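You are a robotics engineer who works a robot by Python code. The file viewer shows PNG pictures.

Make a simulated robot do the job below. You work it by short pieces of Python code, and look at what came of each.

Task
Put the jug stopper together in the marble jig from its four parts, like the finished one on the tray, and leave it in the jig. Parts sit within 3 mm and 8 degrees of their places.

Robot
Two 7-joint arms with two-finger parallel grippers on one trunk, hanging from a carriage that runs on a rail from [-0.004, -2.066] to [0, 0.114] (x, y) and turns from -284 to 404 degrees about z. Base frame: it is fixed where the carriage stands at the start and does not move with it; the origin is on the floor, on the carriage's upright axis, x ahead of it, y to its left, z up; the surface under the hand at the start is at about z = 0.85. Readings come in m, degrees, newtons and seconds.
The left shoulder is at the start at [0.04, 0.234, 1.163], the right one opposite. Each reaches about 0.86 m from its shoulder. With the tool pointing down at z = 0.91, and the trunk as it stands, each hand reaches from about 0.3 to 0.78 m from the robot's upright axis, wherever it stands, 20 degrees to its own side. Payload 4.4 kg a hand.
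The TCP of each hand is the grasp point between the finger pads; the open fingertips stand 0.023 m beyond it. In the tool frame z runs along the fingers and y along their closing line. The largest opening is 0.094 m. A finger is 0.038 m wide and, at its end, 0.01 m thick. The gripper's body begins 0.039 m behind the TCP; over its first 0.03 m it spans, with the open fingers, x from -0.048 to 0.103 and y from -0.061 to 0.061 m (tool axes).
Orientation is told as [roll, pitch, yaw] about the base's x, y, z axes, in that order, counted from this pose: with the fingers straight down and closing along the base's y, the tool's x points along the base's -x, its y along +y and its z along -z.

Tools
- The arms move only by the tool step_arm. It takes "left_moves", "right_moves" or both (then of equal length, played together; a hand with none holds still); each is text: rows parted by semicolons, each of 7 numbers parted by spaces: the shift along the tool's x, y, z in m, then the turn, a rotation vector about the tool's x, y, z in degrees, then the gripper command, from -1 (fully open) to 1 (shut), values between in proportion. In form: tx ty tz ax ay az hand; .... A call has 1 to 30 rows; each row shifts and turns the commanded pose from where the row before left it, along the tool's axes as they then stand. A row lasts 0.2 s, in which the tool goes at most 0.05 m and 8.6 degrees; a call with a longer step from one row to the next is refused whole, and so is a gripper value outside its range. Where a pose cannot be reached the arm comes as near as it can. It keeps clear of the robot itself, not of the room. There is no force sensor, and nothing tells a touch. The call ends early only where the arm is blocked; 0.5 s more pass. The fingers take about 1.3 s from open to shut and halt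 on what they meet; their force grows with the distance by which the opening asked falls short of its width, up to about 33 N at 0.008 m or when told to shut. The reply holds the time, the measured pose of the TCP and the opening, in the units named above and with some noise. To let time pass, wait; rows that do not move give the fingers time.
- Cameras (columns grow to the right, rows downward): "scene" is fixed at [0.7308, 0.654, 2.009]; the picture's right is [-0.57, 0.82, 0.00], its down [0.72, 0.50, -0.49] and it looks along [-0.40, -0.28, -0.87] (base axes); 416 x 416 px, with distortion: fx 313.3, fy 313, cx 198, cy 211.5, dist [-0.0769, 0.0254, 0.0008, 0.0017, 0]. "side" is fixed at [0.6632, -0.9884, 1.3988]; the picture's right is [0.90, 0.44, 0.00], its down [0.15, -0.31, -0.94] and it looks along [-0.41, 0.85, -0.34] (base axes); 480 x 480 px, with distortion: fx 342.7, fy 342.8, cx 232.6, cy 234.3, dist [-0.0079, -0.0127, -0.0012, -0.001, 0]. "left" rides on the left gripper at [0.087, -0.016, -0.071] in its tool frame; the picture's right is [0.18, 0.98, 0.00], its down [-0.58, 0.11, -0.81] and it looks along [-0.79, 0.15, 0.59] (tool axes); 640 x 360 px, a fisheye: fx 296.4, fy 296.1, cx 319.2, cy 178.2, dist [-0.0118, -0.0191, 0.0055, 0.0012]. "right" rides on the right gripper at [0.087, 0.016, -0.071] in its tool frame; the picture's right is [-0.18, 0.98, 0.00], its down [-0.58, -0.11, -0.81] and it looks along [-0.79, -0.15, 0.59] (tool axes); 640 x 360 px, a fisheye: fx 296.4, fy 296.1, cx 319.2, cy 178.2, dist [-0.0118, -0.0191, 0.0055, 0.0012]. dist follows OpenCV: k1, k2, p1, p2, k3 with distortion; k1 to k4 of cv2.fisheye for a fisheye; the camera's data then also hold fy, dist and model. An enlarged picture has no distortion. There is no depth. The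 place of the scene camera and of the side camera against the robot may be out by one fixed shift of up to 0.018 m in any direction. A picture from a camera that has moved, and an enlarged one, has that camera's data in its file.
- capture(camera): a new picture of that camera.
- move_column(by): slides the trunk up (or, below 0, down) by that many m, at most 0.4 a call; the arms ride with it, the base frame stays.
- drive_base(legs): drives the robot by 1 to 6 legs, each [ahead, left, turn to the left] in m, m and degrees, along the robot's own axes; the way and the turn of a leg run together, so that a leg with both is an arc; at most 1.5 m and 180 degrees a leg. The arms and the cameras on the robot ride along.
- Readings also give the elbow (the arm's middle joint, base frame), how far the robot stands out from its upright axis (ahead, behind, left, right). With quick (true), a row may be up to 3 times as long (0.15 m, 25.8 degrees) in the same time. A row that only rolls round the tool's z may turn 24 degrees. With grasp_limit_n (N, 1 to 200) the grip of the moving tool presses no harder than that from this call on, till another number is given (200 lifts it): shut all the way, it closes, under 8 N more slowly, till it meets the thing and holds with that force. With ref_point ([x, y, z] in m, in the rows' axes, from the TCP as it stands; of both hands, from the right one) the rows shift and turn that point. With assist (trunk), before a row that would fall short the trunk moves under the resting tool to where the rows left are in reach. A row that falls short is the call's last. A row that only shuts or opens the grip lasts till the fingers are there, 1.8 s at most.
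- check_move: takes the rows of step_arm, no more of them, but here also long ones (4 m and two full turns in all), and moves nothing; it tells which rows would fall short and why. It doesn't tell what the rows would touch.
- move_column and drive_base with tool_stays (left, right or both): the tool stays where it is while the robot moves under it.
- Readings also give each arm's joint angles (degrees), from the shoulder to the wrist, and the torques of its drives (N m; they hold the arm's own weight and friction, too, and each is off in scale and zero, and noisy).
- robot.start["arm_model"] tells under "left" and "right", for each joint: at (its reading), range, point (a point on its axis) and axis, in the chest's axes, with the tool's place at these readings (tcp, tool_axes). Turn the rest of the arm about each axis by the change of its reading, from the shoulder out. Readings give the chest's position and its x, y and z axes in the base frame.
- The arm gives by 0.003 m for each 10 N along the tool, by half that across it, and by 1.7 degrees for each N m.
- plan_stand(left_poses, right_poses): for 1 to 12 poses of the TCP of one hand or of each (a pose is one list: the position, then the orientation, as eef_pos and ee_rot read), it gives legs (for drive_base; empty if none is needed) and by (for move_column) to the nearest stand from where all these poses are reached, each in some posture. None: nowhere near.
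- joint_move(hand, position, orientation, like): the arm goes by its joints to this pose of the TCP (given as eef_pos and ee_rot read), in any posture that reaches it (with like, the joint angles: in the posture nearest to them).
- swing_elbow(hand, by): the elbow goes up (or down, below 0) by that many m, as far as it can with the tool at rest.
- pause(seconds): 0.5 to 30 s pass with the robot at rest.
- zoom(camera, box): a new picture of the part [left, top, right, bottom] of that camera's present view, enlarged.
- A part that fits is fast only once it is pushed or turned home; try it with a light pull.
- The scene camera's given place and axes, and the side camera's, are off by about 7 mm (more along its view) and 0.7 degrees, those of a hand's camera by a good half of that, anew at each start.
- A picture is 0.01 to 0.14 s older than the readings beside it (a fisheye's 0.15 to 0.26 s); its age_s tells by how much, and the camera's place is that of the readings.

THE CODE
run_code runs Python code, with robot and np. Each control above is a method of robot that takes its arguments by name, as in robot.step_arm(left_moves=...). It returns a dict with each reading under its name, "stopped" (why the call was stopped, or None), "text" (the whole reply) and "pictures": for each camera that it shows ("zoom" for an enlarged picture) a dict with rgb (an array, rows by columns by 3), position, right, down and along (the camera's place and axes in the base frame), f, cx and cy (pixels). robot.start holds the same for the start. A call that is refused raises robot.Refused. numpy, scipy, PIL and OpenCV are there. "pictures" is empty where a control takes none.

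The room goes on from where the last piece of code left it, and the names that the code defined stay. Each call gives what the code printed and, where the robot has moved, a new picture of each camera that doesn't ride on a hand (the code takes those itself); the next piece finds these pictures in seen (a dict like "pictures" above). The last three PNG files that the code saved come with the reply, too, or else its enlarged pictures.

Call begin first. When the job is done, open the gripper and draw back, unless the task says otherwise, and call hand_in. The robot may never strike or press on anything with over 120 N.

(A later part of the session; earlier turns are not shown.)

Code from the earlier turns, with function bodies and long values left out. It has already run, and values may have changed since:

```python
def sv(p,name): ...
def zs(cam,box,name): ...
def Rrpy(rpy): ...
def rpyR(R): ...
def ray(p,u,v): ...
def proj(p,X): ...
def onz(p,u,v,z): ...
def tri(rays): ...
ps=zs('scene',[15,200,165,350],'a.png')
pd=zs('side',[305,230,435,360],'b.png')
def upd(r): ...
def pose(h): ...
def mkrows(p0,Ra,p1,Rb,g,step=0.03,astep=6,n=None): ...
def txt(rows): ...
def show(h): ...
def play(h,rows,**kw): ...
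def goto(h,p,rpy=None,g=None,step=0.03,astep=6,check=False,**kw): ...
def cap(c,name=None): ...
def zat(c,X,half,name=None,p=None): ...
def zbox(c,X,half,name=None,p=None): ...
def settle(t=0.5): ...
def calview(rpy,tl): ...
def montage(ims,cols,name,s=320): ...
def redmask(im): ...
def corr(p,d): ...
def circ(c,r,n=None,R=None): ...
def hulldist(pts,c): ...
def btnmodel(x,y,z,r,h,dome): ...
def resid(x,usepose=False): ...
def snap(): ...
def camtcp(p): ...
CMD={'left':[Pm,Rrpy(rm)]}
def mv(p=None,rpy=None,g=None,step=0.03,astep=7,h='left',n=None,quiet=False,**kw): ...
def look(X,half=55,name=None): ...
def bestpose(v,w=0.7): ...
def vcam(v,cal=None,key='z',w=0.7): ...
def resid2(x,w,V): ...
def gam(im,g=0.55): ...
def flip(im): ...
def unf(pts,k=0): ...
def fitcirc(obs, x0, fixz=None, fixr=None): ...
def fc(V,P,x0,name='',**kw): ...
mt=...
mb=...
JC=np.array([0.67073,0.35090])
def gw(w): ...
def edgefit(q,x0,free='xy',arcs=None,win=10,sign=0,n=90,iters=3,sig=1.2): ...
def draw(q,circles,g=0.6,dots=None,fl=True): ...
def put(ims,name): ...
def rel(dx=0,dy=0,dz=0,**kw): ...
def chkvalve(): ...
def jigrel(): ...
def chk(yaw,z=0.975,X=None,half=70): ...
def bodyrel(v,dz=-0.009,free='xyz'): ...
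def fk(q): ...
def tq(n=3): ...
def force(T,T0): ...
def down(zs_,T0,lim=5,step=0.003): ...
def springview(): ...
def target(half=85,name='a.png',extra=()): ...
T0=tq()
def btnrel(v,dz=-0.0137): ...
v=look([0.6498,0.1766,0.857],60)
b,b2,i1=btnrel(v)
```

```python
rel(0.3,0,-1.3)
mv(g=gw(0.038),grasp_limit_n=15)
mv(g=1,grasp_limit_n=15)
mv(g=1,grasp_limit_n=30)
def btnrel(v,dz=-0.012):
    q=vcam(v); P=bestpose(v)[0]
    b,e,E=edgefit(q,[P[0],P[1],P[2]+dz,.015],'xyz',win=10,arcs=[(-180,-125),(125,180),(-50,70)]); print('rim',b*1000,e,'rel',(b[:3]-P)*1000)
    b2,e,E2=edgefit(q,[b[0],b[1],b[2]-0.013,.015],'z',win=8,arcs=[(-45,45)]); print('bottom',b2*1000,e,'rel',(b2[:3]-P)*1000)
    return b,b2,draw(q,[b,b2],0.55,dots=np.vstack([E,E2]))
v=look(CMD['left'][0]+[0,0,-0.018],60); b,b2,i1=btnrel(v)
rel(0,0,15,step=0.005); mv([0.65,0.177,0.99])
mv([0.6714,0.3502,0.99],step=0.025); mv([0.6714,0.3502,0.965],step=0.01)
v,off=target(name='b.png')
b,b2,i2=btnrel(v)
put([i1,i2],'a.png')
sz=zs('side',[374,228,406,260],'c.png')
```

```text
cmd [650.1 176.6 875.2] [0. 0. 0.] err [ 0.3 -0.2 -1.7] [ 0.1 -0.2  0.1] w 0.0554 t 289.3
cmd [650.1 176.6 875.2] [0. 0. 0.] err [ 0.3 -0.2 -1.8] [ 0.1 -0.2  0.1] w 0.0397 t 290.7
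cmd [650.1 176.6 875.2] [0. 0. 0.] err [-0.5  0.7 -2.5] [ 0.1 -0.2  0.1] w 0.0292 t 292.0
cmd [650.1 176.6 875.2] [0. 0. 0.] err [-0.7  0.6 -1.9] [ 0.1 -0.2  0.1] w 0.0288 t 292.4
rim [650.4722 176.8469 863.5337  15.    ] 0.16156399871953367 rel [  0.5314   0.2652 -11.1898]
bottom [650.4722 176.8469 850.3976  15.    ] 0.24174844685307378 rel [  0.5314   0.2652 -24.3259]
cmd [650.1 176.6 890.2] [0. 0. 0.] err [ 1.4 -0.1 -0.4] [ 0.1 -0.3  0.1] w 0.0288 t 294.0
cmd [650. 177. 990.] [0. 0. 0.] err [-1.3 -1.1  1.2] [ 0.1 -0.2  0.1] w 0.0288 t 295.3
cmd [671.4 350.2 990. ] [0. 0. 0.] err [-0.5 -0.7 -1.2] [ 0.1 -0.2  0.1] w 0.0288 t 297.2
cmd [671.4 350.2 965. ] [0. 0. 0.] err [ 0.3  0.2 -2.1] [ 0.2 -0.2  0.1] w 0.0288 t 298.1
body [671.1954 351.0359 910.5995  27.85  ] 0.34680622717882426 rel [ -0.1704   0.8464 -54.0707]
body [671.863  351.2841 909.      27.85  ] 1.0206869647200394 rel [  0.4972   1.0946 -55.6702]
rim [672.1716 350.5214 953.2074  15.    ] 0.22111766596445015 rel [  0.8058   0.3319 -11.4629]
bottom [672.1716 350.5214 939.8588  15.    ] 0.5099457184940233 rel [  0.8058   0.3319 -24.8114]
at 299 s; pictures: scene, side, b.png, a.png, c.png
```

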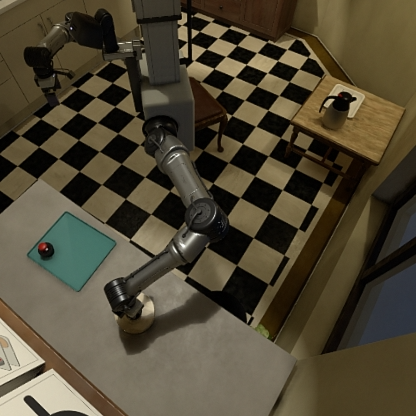

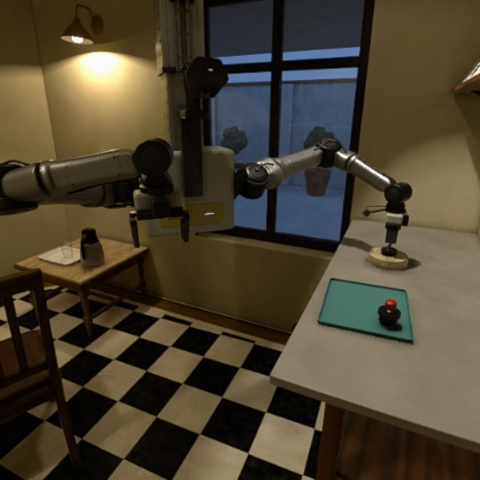

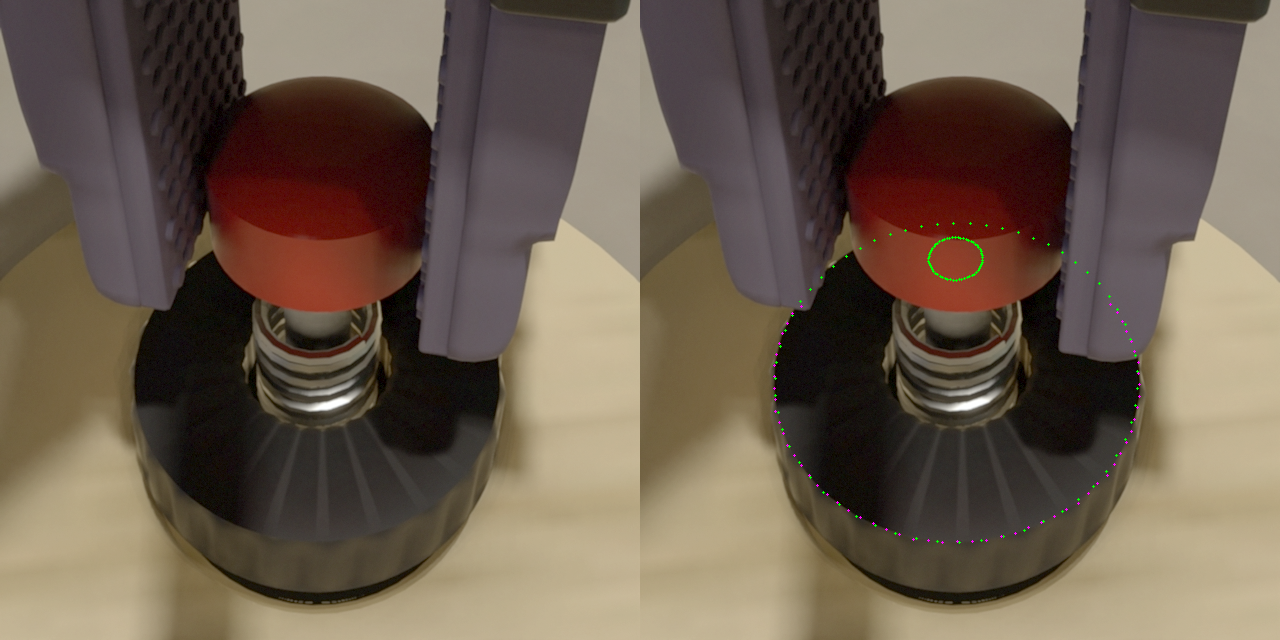

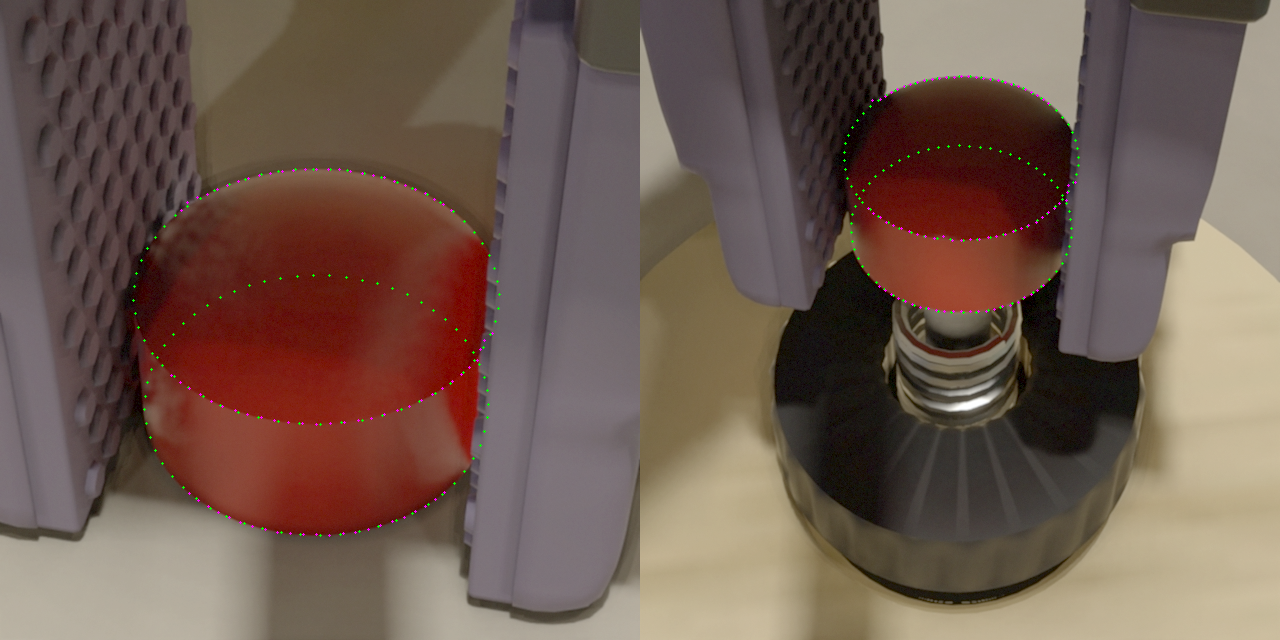

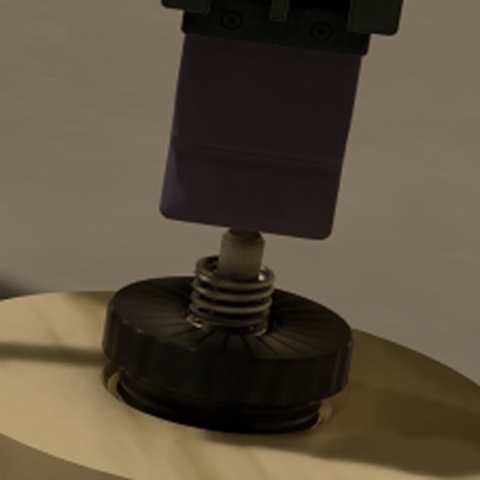

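```python
rel(-0.6,0.5,0); rel(0,0,-3,step=0.002); T0=tq()
down([960,959,958,957,956,955,954,953,952,951,950,949],T0,lim=7,step=0.001)
v,off=target(name='b.png')
b,b2,i2=btnrel(v)
sz=zs('side',[374,228,406,260],'c.png')
```

```text
cmd [670.8 350.7 965. ] [0. 0. 0.] err [ 1.  -0.3 -1.6] [ 0.1 -0.2  0.1] w 0.0288 t 298.9
cmd [670.8 350.7 962. ] [0. 0. 0.] err [-0.6  0.  -0.4] [ 0.1 -0.2  0.1] w 0.0288 t 299.7
[670.8 350.7 960. ] F [ 0.3  0.3 -0.2] [0.6716, 0.3502, 0.959] [0.1, -0.2, 0.1] 0.0288
[670.8 350.7 959. ] F [ 0.2  0.1 -0. ] [0.6702, 0.3496, 0.9576] [0.1, -0.2, 0.1] 0.0288
[670.8 350.7 958. ] F [ 0.2  0.3 -0.1] [0.67, 0.3509, 0.9572] [0.1, -0.2, 0.1] 0.0288
[670.8 350.7 957. ] F [-0.   0.3 -0.3] [0.6715, 0.3501, 0.9564] [0.1, -0.2, 0.1] 0.0288
[670.8 350.7 956. ] F [-0.   0.2  0.3] [0.6701, 0.3498, 0.9548] [0.1, -0.2, 0.1] 0.0288
[670.8 350.7 955. ] F [0.1 0.  0.5] [0.6707, 0.3497, 0.9549] [0.1, -0.2, 0.1] 0.0288
[670.8 350.7 954. ] F [0.3 0.4 0.5] [0.67, 0.3507, 0.9523] [0.1, -0.2, 0.1] 0.0288
[670.8 350.7 953. ] F [0.2 0.2 0.1] [0.67, 0.3508, 0.9523] [0.1, -0.2, 0.1] 0.0288
[670.8 350.7 952. ] F [0.2 0.2 0.2] [0.6711, 0.3506, 0.9509] [0.1, -0.2, 0.1] 0.0288
[670.8 350.7 951. ] F [-0.2  0.3  0.5] [0.671, 0.3508, 0.9494] [0.1, -0.2, 0.1] 0.0288
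[670.8 350.7 950. ] F [0.  0.2 0.4] [0.67, 0.3503, 0.9486] [0.1, -0.2, 0.1] 0.0288
[670.8 350.7 949. ] F [ 0.2  0.3 -0.1] [0.6707, 0.3498, 0.9477] [0.1, -0.2, 0.1] 0.0288
body [670.9874 350.6329 910.4399  27.85  ] 0.46707329926794017 rel [  0.2573   0.1569 -38.1321]
body [671.71   350.9193 909.      27.85  ] 1.2201284106149919 rel [  0.9799   0.4433 -39.572 ]
rim [671.5651 350.7883 937.014   15.    ] 0.15479441238300368 rel [  0.8351   0.3122 -11.5579]
bottom [671.5651 350.7883 923.626   15.    ] 0.45400145727667734 rel [  0.8351   0.3122 -24.9459]
at 321 s; pictures: scene, side, b.png, c.png
```

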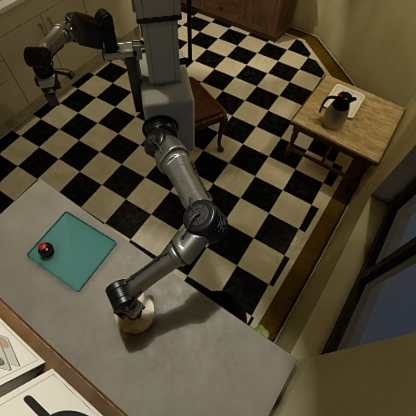

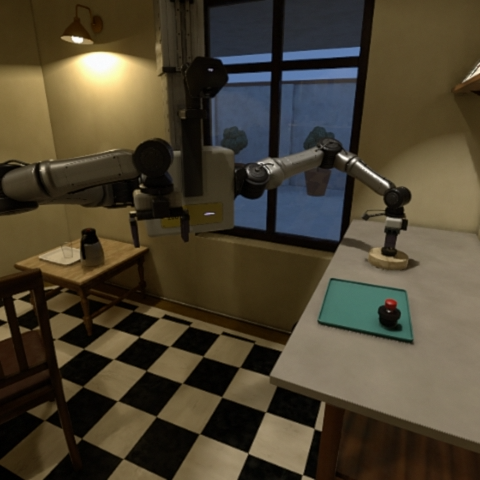

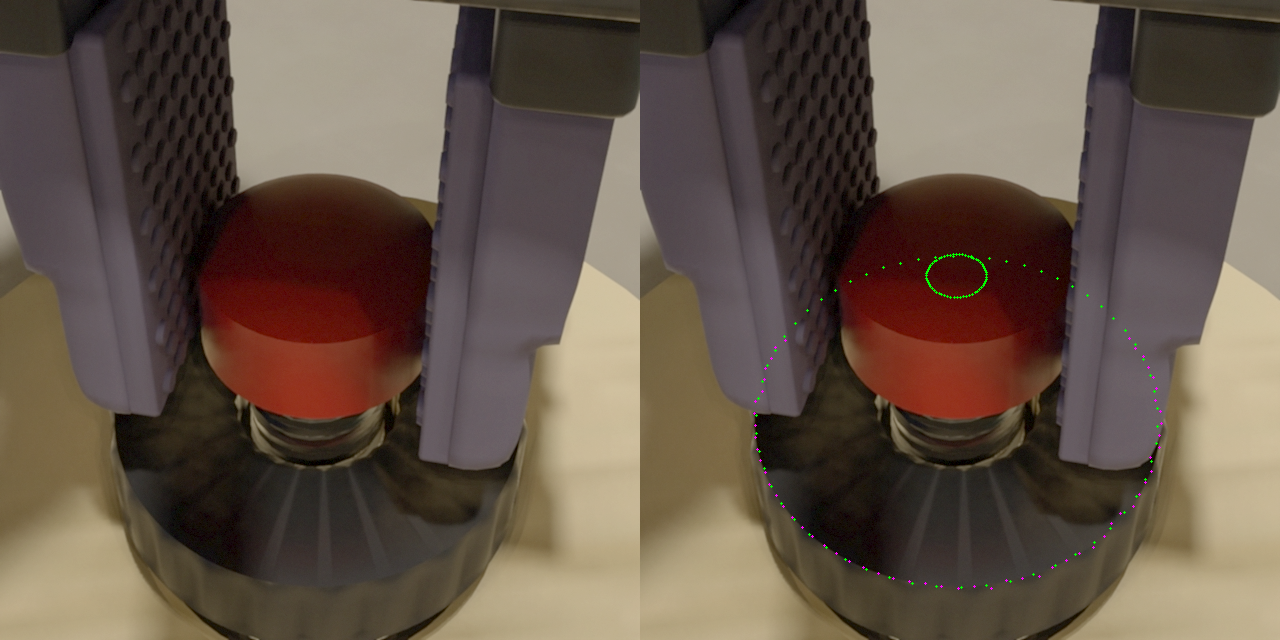

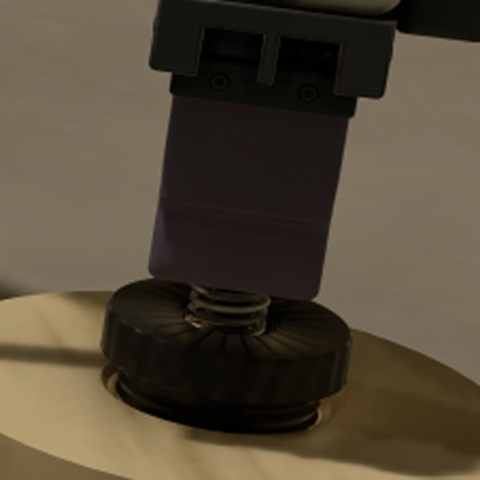

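```python
down([948,947,946,945,944,943,942,941,940],T0,lim=20,step=0.001)
v,off=target(name='b.png')
b,b2,i2=btnrel(v)
sz=zs('side',[374,228,406,260],'c.png')
```

```text
[670.8 350.7 948. ] F [-0.  -0.1  1.1] [0.6708, 0.3502, 0.9469] [0.1, -0.2, 0.1] 0.0288
[670.8 350.7 947. ] F [0.3 0.2 1.4] [0.6708, 0.3503, 0.9469] [0.1, -0.2, 0.1] 0.0288
[670.8 350.7 946. ] F [-0.2  0.3  2.5] [0.6709, 0.3504, 0.9468] [0.1, -0.2, 0.1] 0.0288
[670.8 350.7 945. ] F [-2.  -0.6  7.3] [0.6716, 0.3515, 0.9471] [0.1, -0.1, 0.1] 0.0288
[670.8 350.7 944. ] F [-1.6 -0.3  6.6] [0.6716, 0.3516, 0.9471] [0.1, -0.2, 0.1] 0.0288
[670.8 350.7 943. ] F [-2.  -0.5 11.4] [0.6717, 0.3516, 0.9471] [0.1, -0.2, 0.2] 0.0288
[670.8 350.7 942. ] F [-3.  -0.5 13.5] [0.6719, 0.3516, 0.947] [0.2, -0.3, 0.1] 0.0288
[670.8 350.7 941. ] F [-3.1 -0.8 15.5] [0.672, 0.3499, 0.9461] [0.1, -0.3, 0.1] 0.0288
[670.8 350.7 940. ] F [-3.3 -1.  15.8] [0.672, 0.35, 0.9461] [0.1, -0.3, 0.1] 0.0288
body [670.0209 350.598  909.4116  27.85  ] 2.0336142614790296 rel [ -1.2077  -0.0184 -32.3378]
body [670.0663 350.6354 909.      27.85  ] 2.15034827897918 rel [ -1.1622   0.019  -32.7494]
rim [672.5569 350.9789 929.8218  15.    ] 0.3165525043370366 rel [  1.3284   0.3625 -11.9276]
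bottom [672.5569 350.9789 916.2183  15.    ] 0.5791938030383772 rel [  1.3284   0.3625 -25.5311]
at 335 s; pictures: scene, side, b.png, c.png
```

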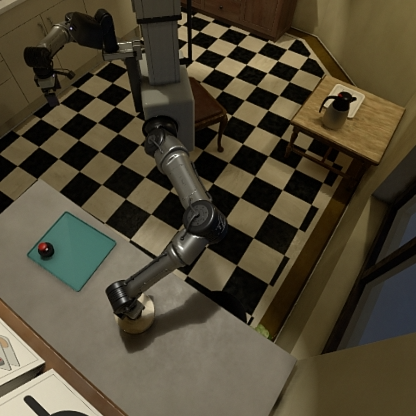

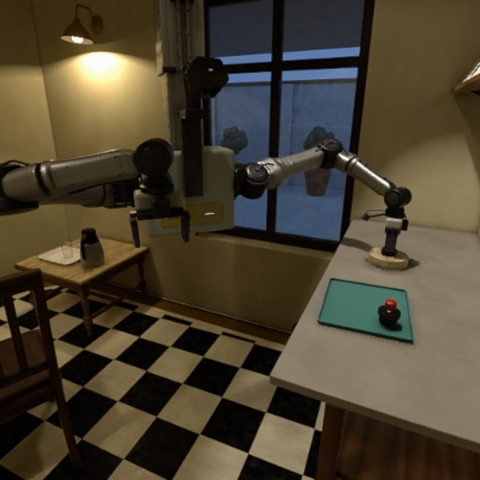

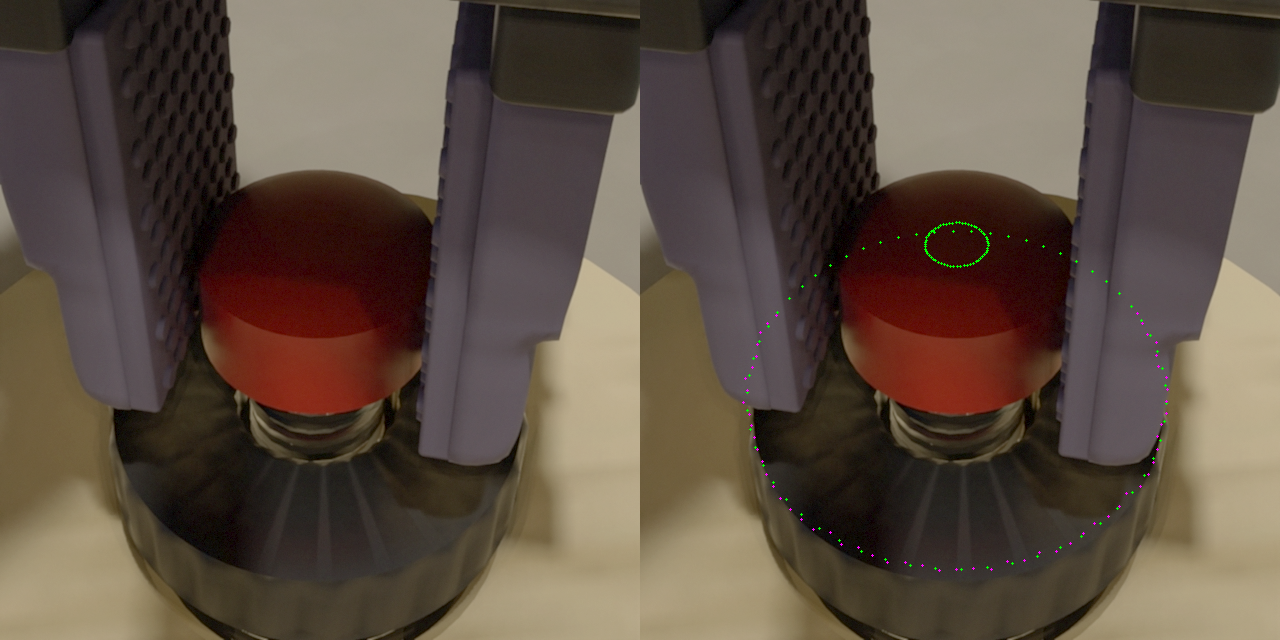

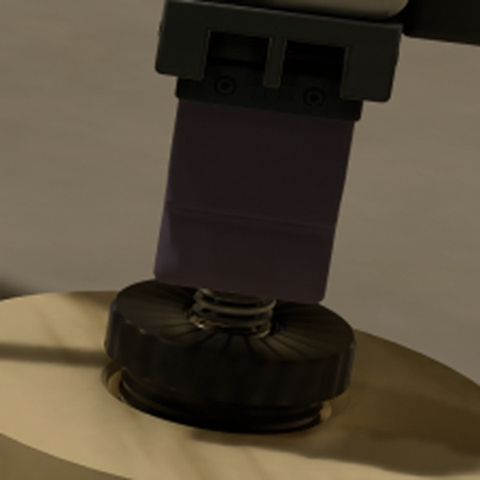

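```python
down([944,947.5],T0,lim=40,step=0.002)
s0=zs('side',[374,228,406,260],'c.png')
down([949.5,951.5],T0,lim=8,step=0.001)
s1=zs('side',[374,228,406,260],'c.png')
put([gam(s0['rgb'],0.7),gam(s1['rgb'],0.7)],'c.png')
v,off=target(name='b.png')
b,b2,i2=btnrel(v)
```

```text
[670.8 350.7 944. ] F [-1.5 -0.3  9.2] [0.6719, 0.3498, 0.9462] [0.2, -0.4, 0.1] 0.0288
[670.8 350.7 947.5] F [-1.   0.   3.2] [0.6709, 0.3514, 0.9469] [-0.2, 0.1, 0.0] 0.0288
[670.8 350.7 949.5] F [ 0.1  0.1 -0.5] [0.6709, 0.3507, 0.949] [-0.2, 0.0, 0.1] 0.0288
[670.8 350.7 951.5] F [ 0.1  0.3 -0.5] [0.6705, 0.35, 0.9495] [-0.2, 0.0, 0.0] 0.0288
body [670.1355 350.7023 914.2897  27.85  ] 0.47857338138062255 rel [ -0.6075   0.0878 -37.0181]
body [672.3745 350.5574 909.      27.85  ] 1.8554307400354988 rel [  1.6315  -0.057  -42.3078]
rim [672.4965 351.0013 938.8866  15.    ] 0.40586492164009247 rel [  1.7535   0.3869 -12.4212]
bottom [672.4965 351.0013 925.0169  15.    ] 0.5177528436269103 rel [  1.7535   0.3869 -26.2909]
at 343 s; pictures: scene, side, c.png, b.png
```

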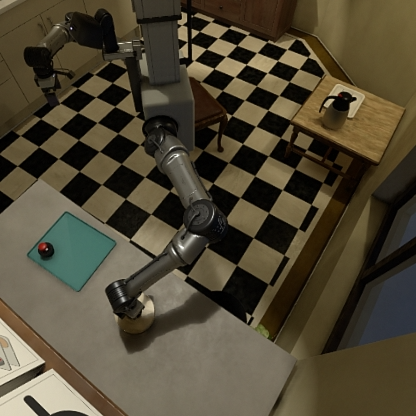

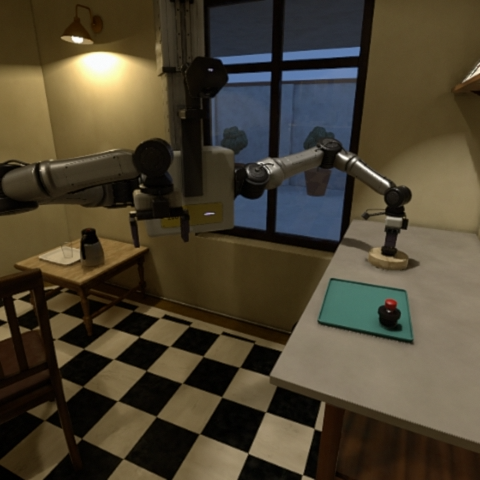

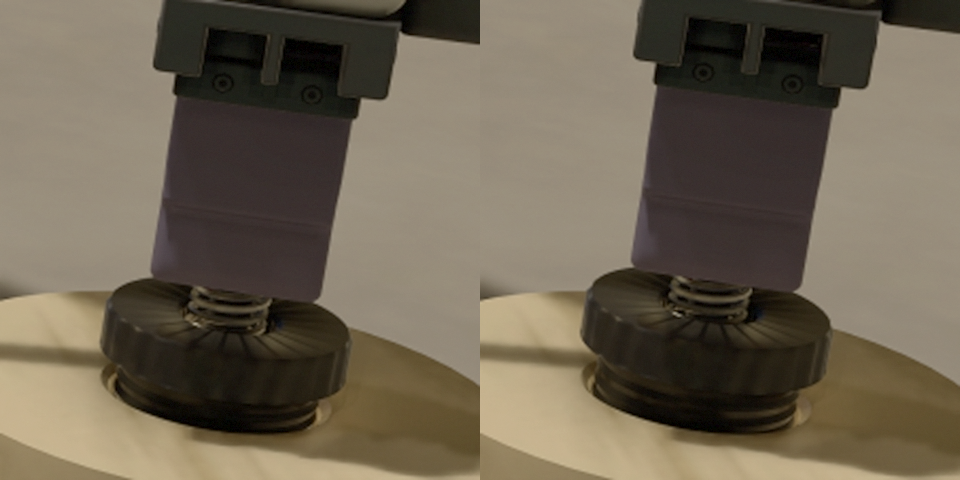

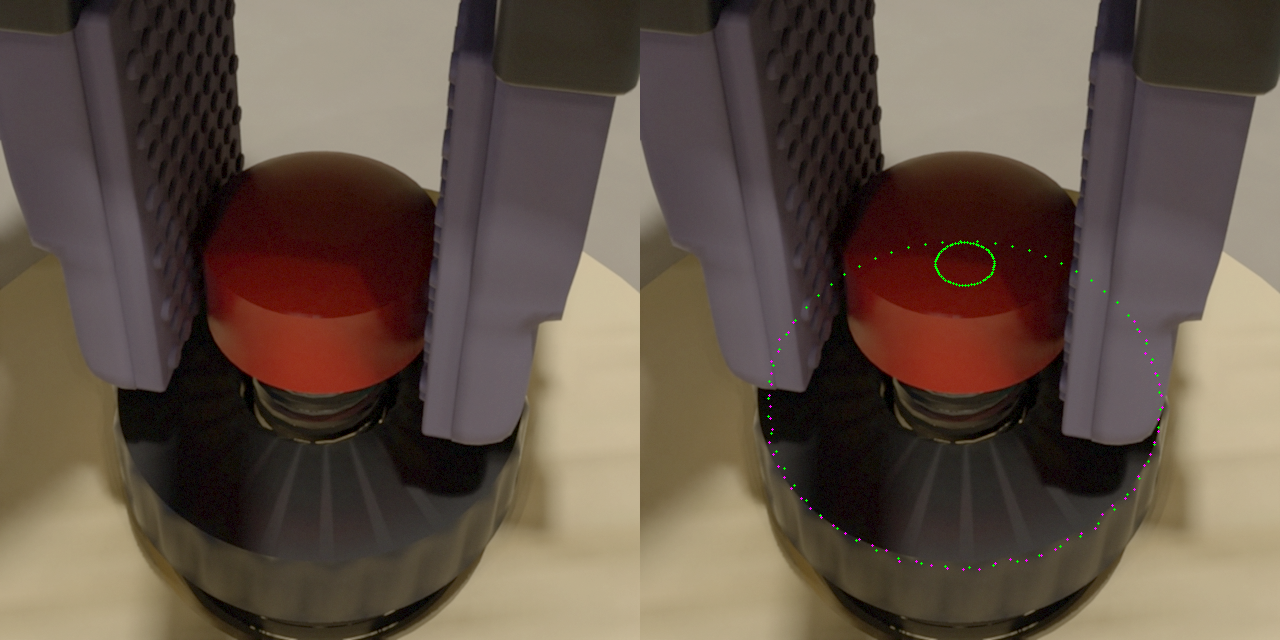

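```python
down([949.5,948,947,946],T0,lim=3,step=0.001)
rel(0,0,0.8)
mv(g=gw(0.036),grasp_limit_n=15); mv(g=gw(0.06))
rel(0,0,20,step=0.005); mv([JC[0],JC[1],1.0]); mv(g=-1)
dJ=np.array([JC[0]-0.6944,JC[1]+0.088,0.0135]); MJ=np.array([JC[0],JC[1],0.91])
vf=[]
mv(np.array([0.62,-0.07,0.975])+dJ,[0,0,0]); vf.append(look(MJ,55))
mv(np.array([0.695,0.0,0.985])+dJ,[0,0,-90]); vf.append(look(MJ,55))
mv(np.array([0.695,0.02,0.93])+dJ,[0,-20,-90]); vf.append(look(MJ,55))
mv([0.66,0.44,1.05],[0,0,-45])
montage([flip(gam(v['z']['rgb'],0.6)) for v in vf],3,'a.png',640)
sz=zs('side',[368,228,410,270],'c.png')
```

```text
[670.8 350.7 949.5] F [0.2 0.3 0.2] [0.6714, 0.3514, 0.9485] [-0.2, 0.0, 0.0] 0.0288
[670.8 350.7 948. ] F [-0.  -0.1  1.1] [0.6707, 0.3495, 0.9468] [-0.2, 0.0, 0.0] 0.0288
[670.8 350.7 947. ] F [-0.1 -0.2  2.6] [0.6709, 0.3495, 0.9467] [-0.2, 0.0, 0.1] 0.0288
[670.8 350.7 946. ] F [-0.9 -0.3  5.1] [0.672, 0.3513, 0.9463] [-0.2, 0.0, 0.1] 0.0288
cmd [670.8 350.7 946.8] [0. 0. 0.] err [ 1.3  0.7 -0.4] [-0.1  0.   0.1] w 0.0288 t 349.5
cmd [670.8 350.7 946.8] [0. 0. 0.] err [ 0.5  0.6 -0.9] [-0.2  0.   0. ] w 0.0358 t 350.6
cmd [670.8 350.7 946.8] [0. 0. 0.] err [ 0.5  0.6 -0.8] [-0.2  0.   0. ] w 0.0595 t 351.6
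cmd [670.8 350.7 966.8] [0. 0. 0.] err [-0.3  0.2 -0.5] [-0.1  0.   0. ] w 0.0595 t 352.9
cmd [ 670.7  350.9 1000. ] [0. 0. 0.] err [ 0.1  0.2 -1.2] [-0.2  0.   0. ] w 0.0595 t 353.7
cmd [ 670.7  350.9 1000. ] [0. 0. 0.] err [ 0.1  0.2 -1.2] [-0.2  0.   0. ] w 0.094 t 354.6
cmd [596.3 368.9 988.5] [0. 0. 0.] err [-0.5  1.4 -1.1] [-0.2 -0.1  0. ] w 0.094 t 355.7
cmd [671.3 438.9 998.5] [  0.   0. -90.] err [-0.   0.6 -1.8] [-0.1 -0.5 -0.4] w 0.094 t 359.1
cmd [671.3 458.9 943.5] [  0. -20. -90.] err [ 0.1  0.4 -1.7] [ 0.2 -0.2 -0.1] w 0.094 t 360.6
cmd [ 660.  440. 1050.] [  0.   0. -45.] err [-1.1  0.6 -0.1] [ 0.1 -0.1  0.1] w 0.094 t 363.2
at 363 s; pictures: scene, side, a.png, c.png
```

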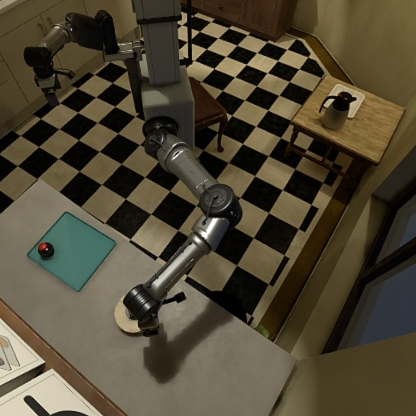

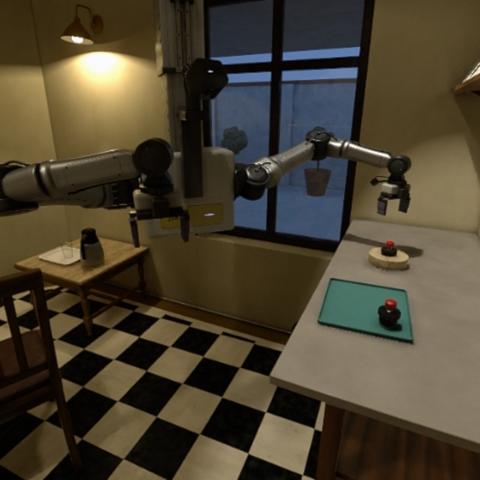

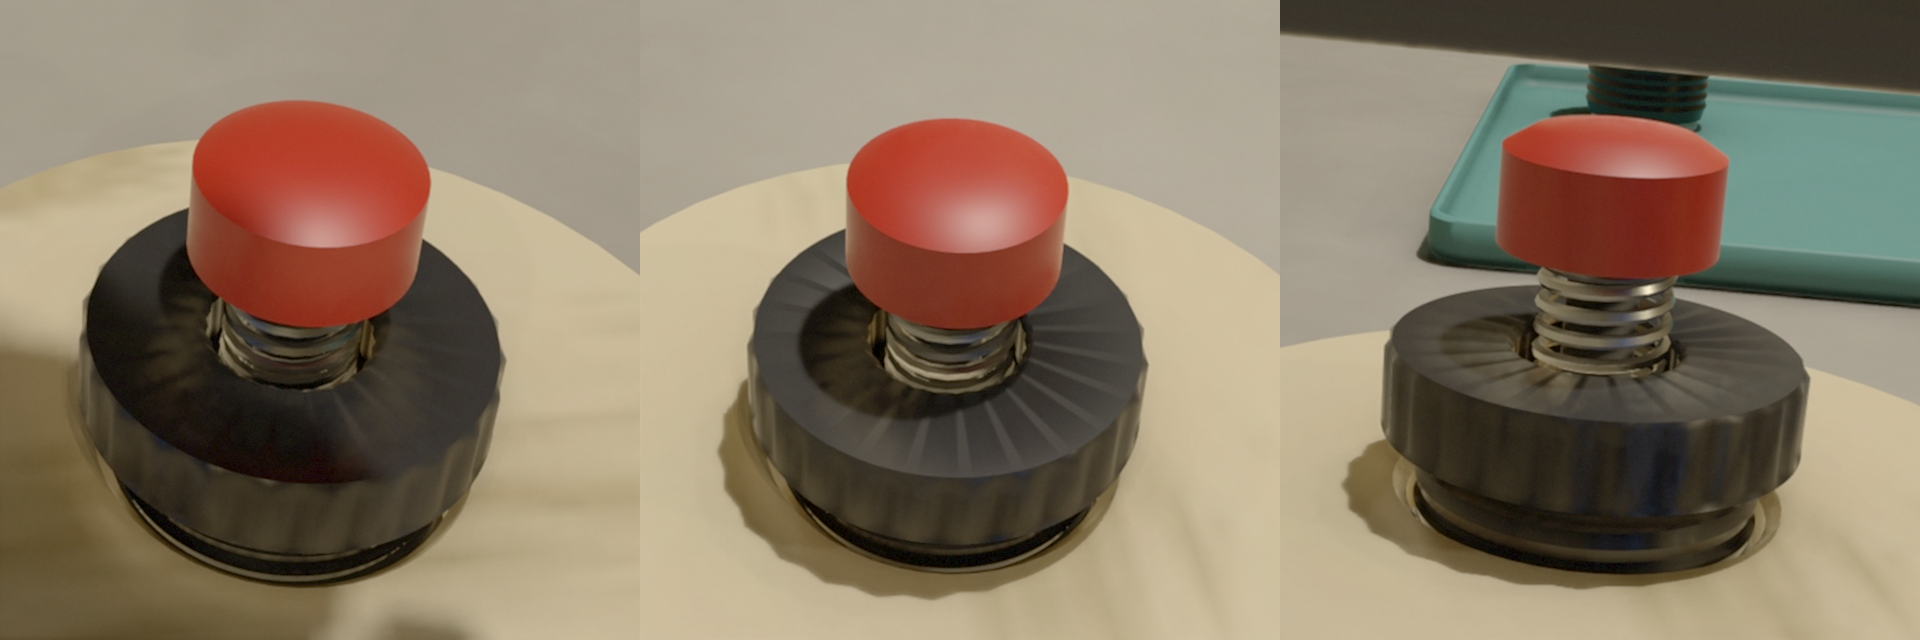

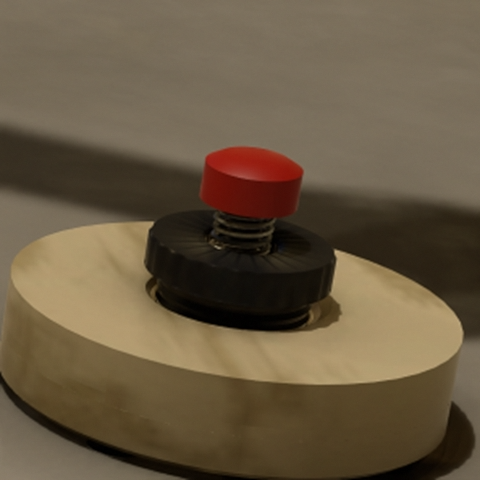

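```python
ft=fc(vf,[[(87,322),(499,345),(295,482)],[(753,343),(1142,352),(950,477)],[(1390,340),(1804,375),(1600,421)]],[.671,.351,.909,.028],'built body top',fixr=0.0279)
fb=fc(vf,[[(192,167),(431,183),(310,247)],[(847,183),(1068,191),(956,253)],[(1502,146),(1729,164),(1615,177)]],[.671,.351,.936,.015],'built button rim')
print('built: button rim - body top',(fb-ft)[:3]*1000,' model:',(mb-mt)[:3]*1000,' body - jig centre',(ft[:2]-JC)*1000)
mv([0.55,0.36,1.15],[0,0,-45])
settle(2)
pe=zs('scene',[15,200,165,350],'a.png'); pf=zs('side',[305,230,435,360],'b.png')
put([ps['rgb'],pe['rgb']],'a.png'); put([pd['rgb'],pf['rgb']],'b.png')
```

```text
built body top [671.05 350.74 909.02  27.9 ] rms 0.29
built button rim [670.69 350.6  936.32  14.93] rms 0.24
built: button rim - body top [-0.3541 -0.1412 27.2967]  model: [ 0.151   0.3126 27.2669]  body - jig centre [ 0.3181 -0.1606]
cmd [ 550.  360. 1150.] [  0.   0. -45.] err [-0.2 -1.4 -0.1] [ 0.2 -0.1  0.1] w 0.094 t 364.9
at 367 s; pictures: scene, side, a.png, b.png
```

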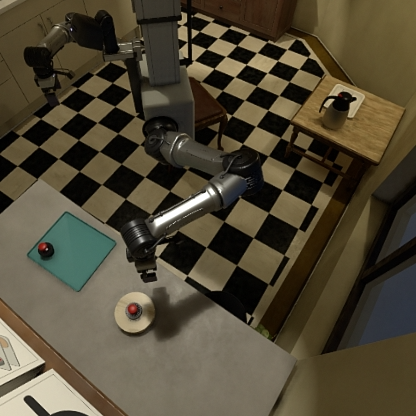

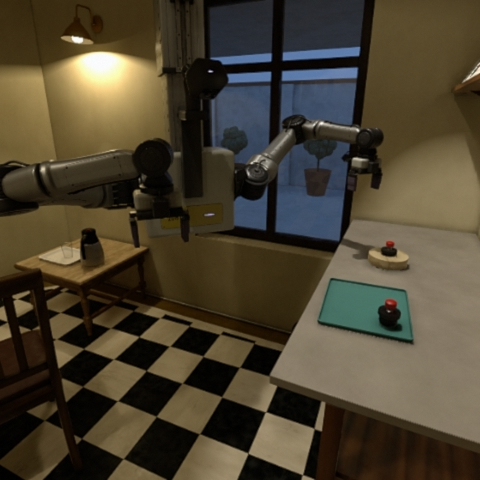

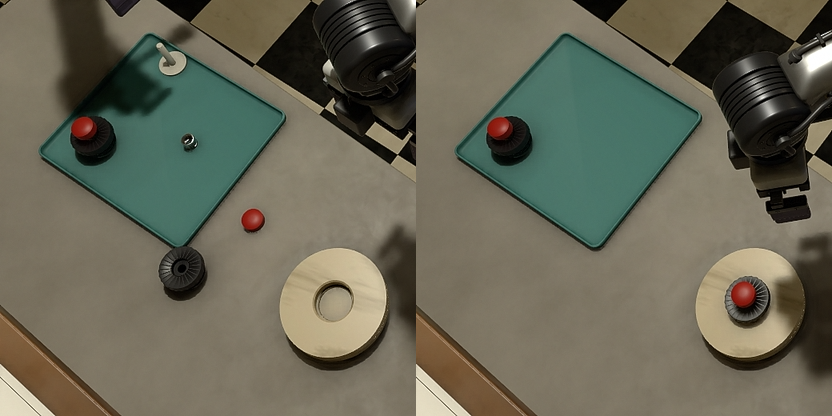

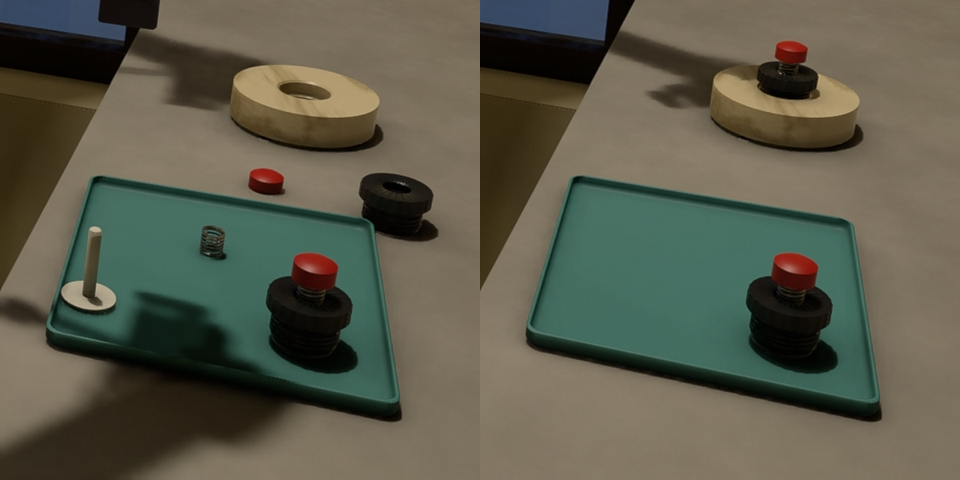

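Request:
hand_in()

```text
Handed in.
```

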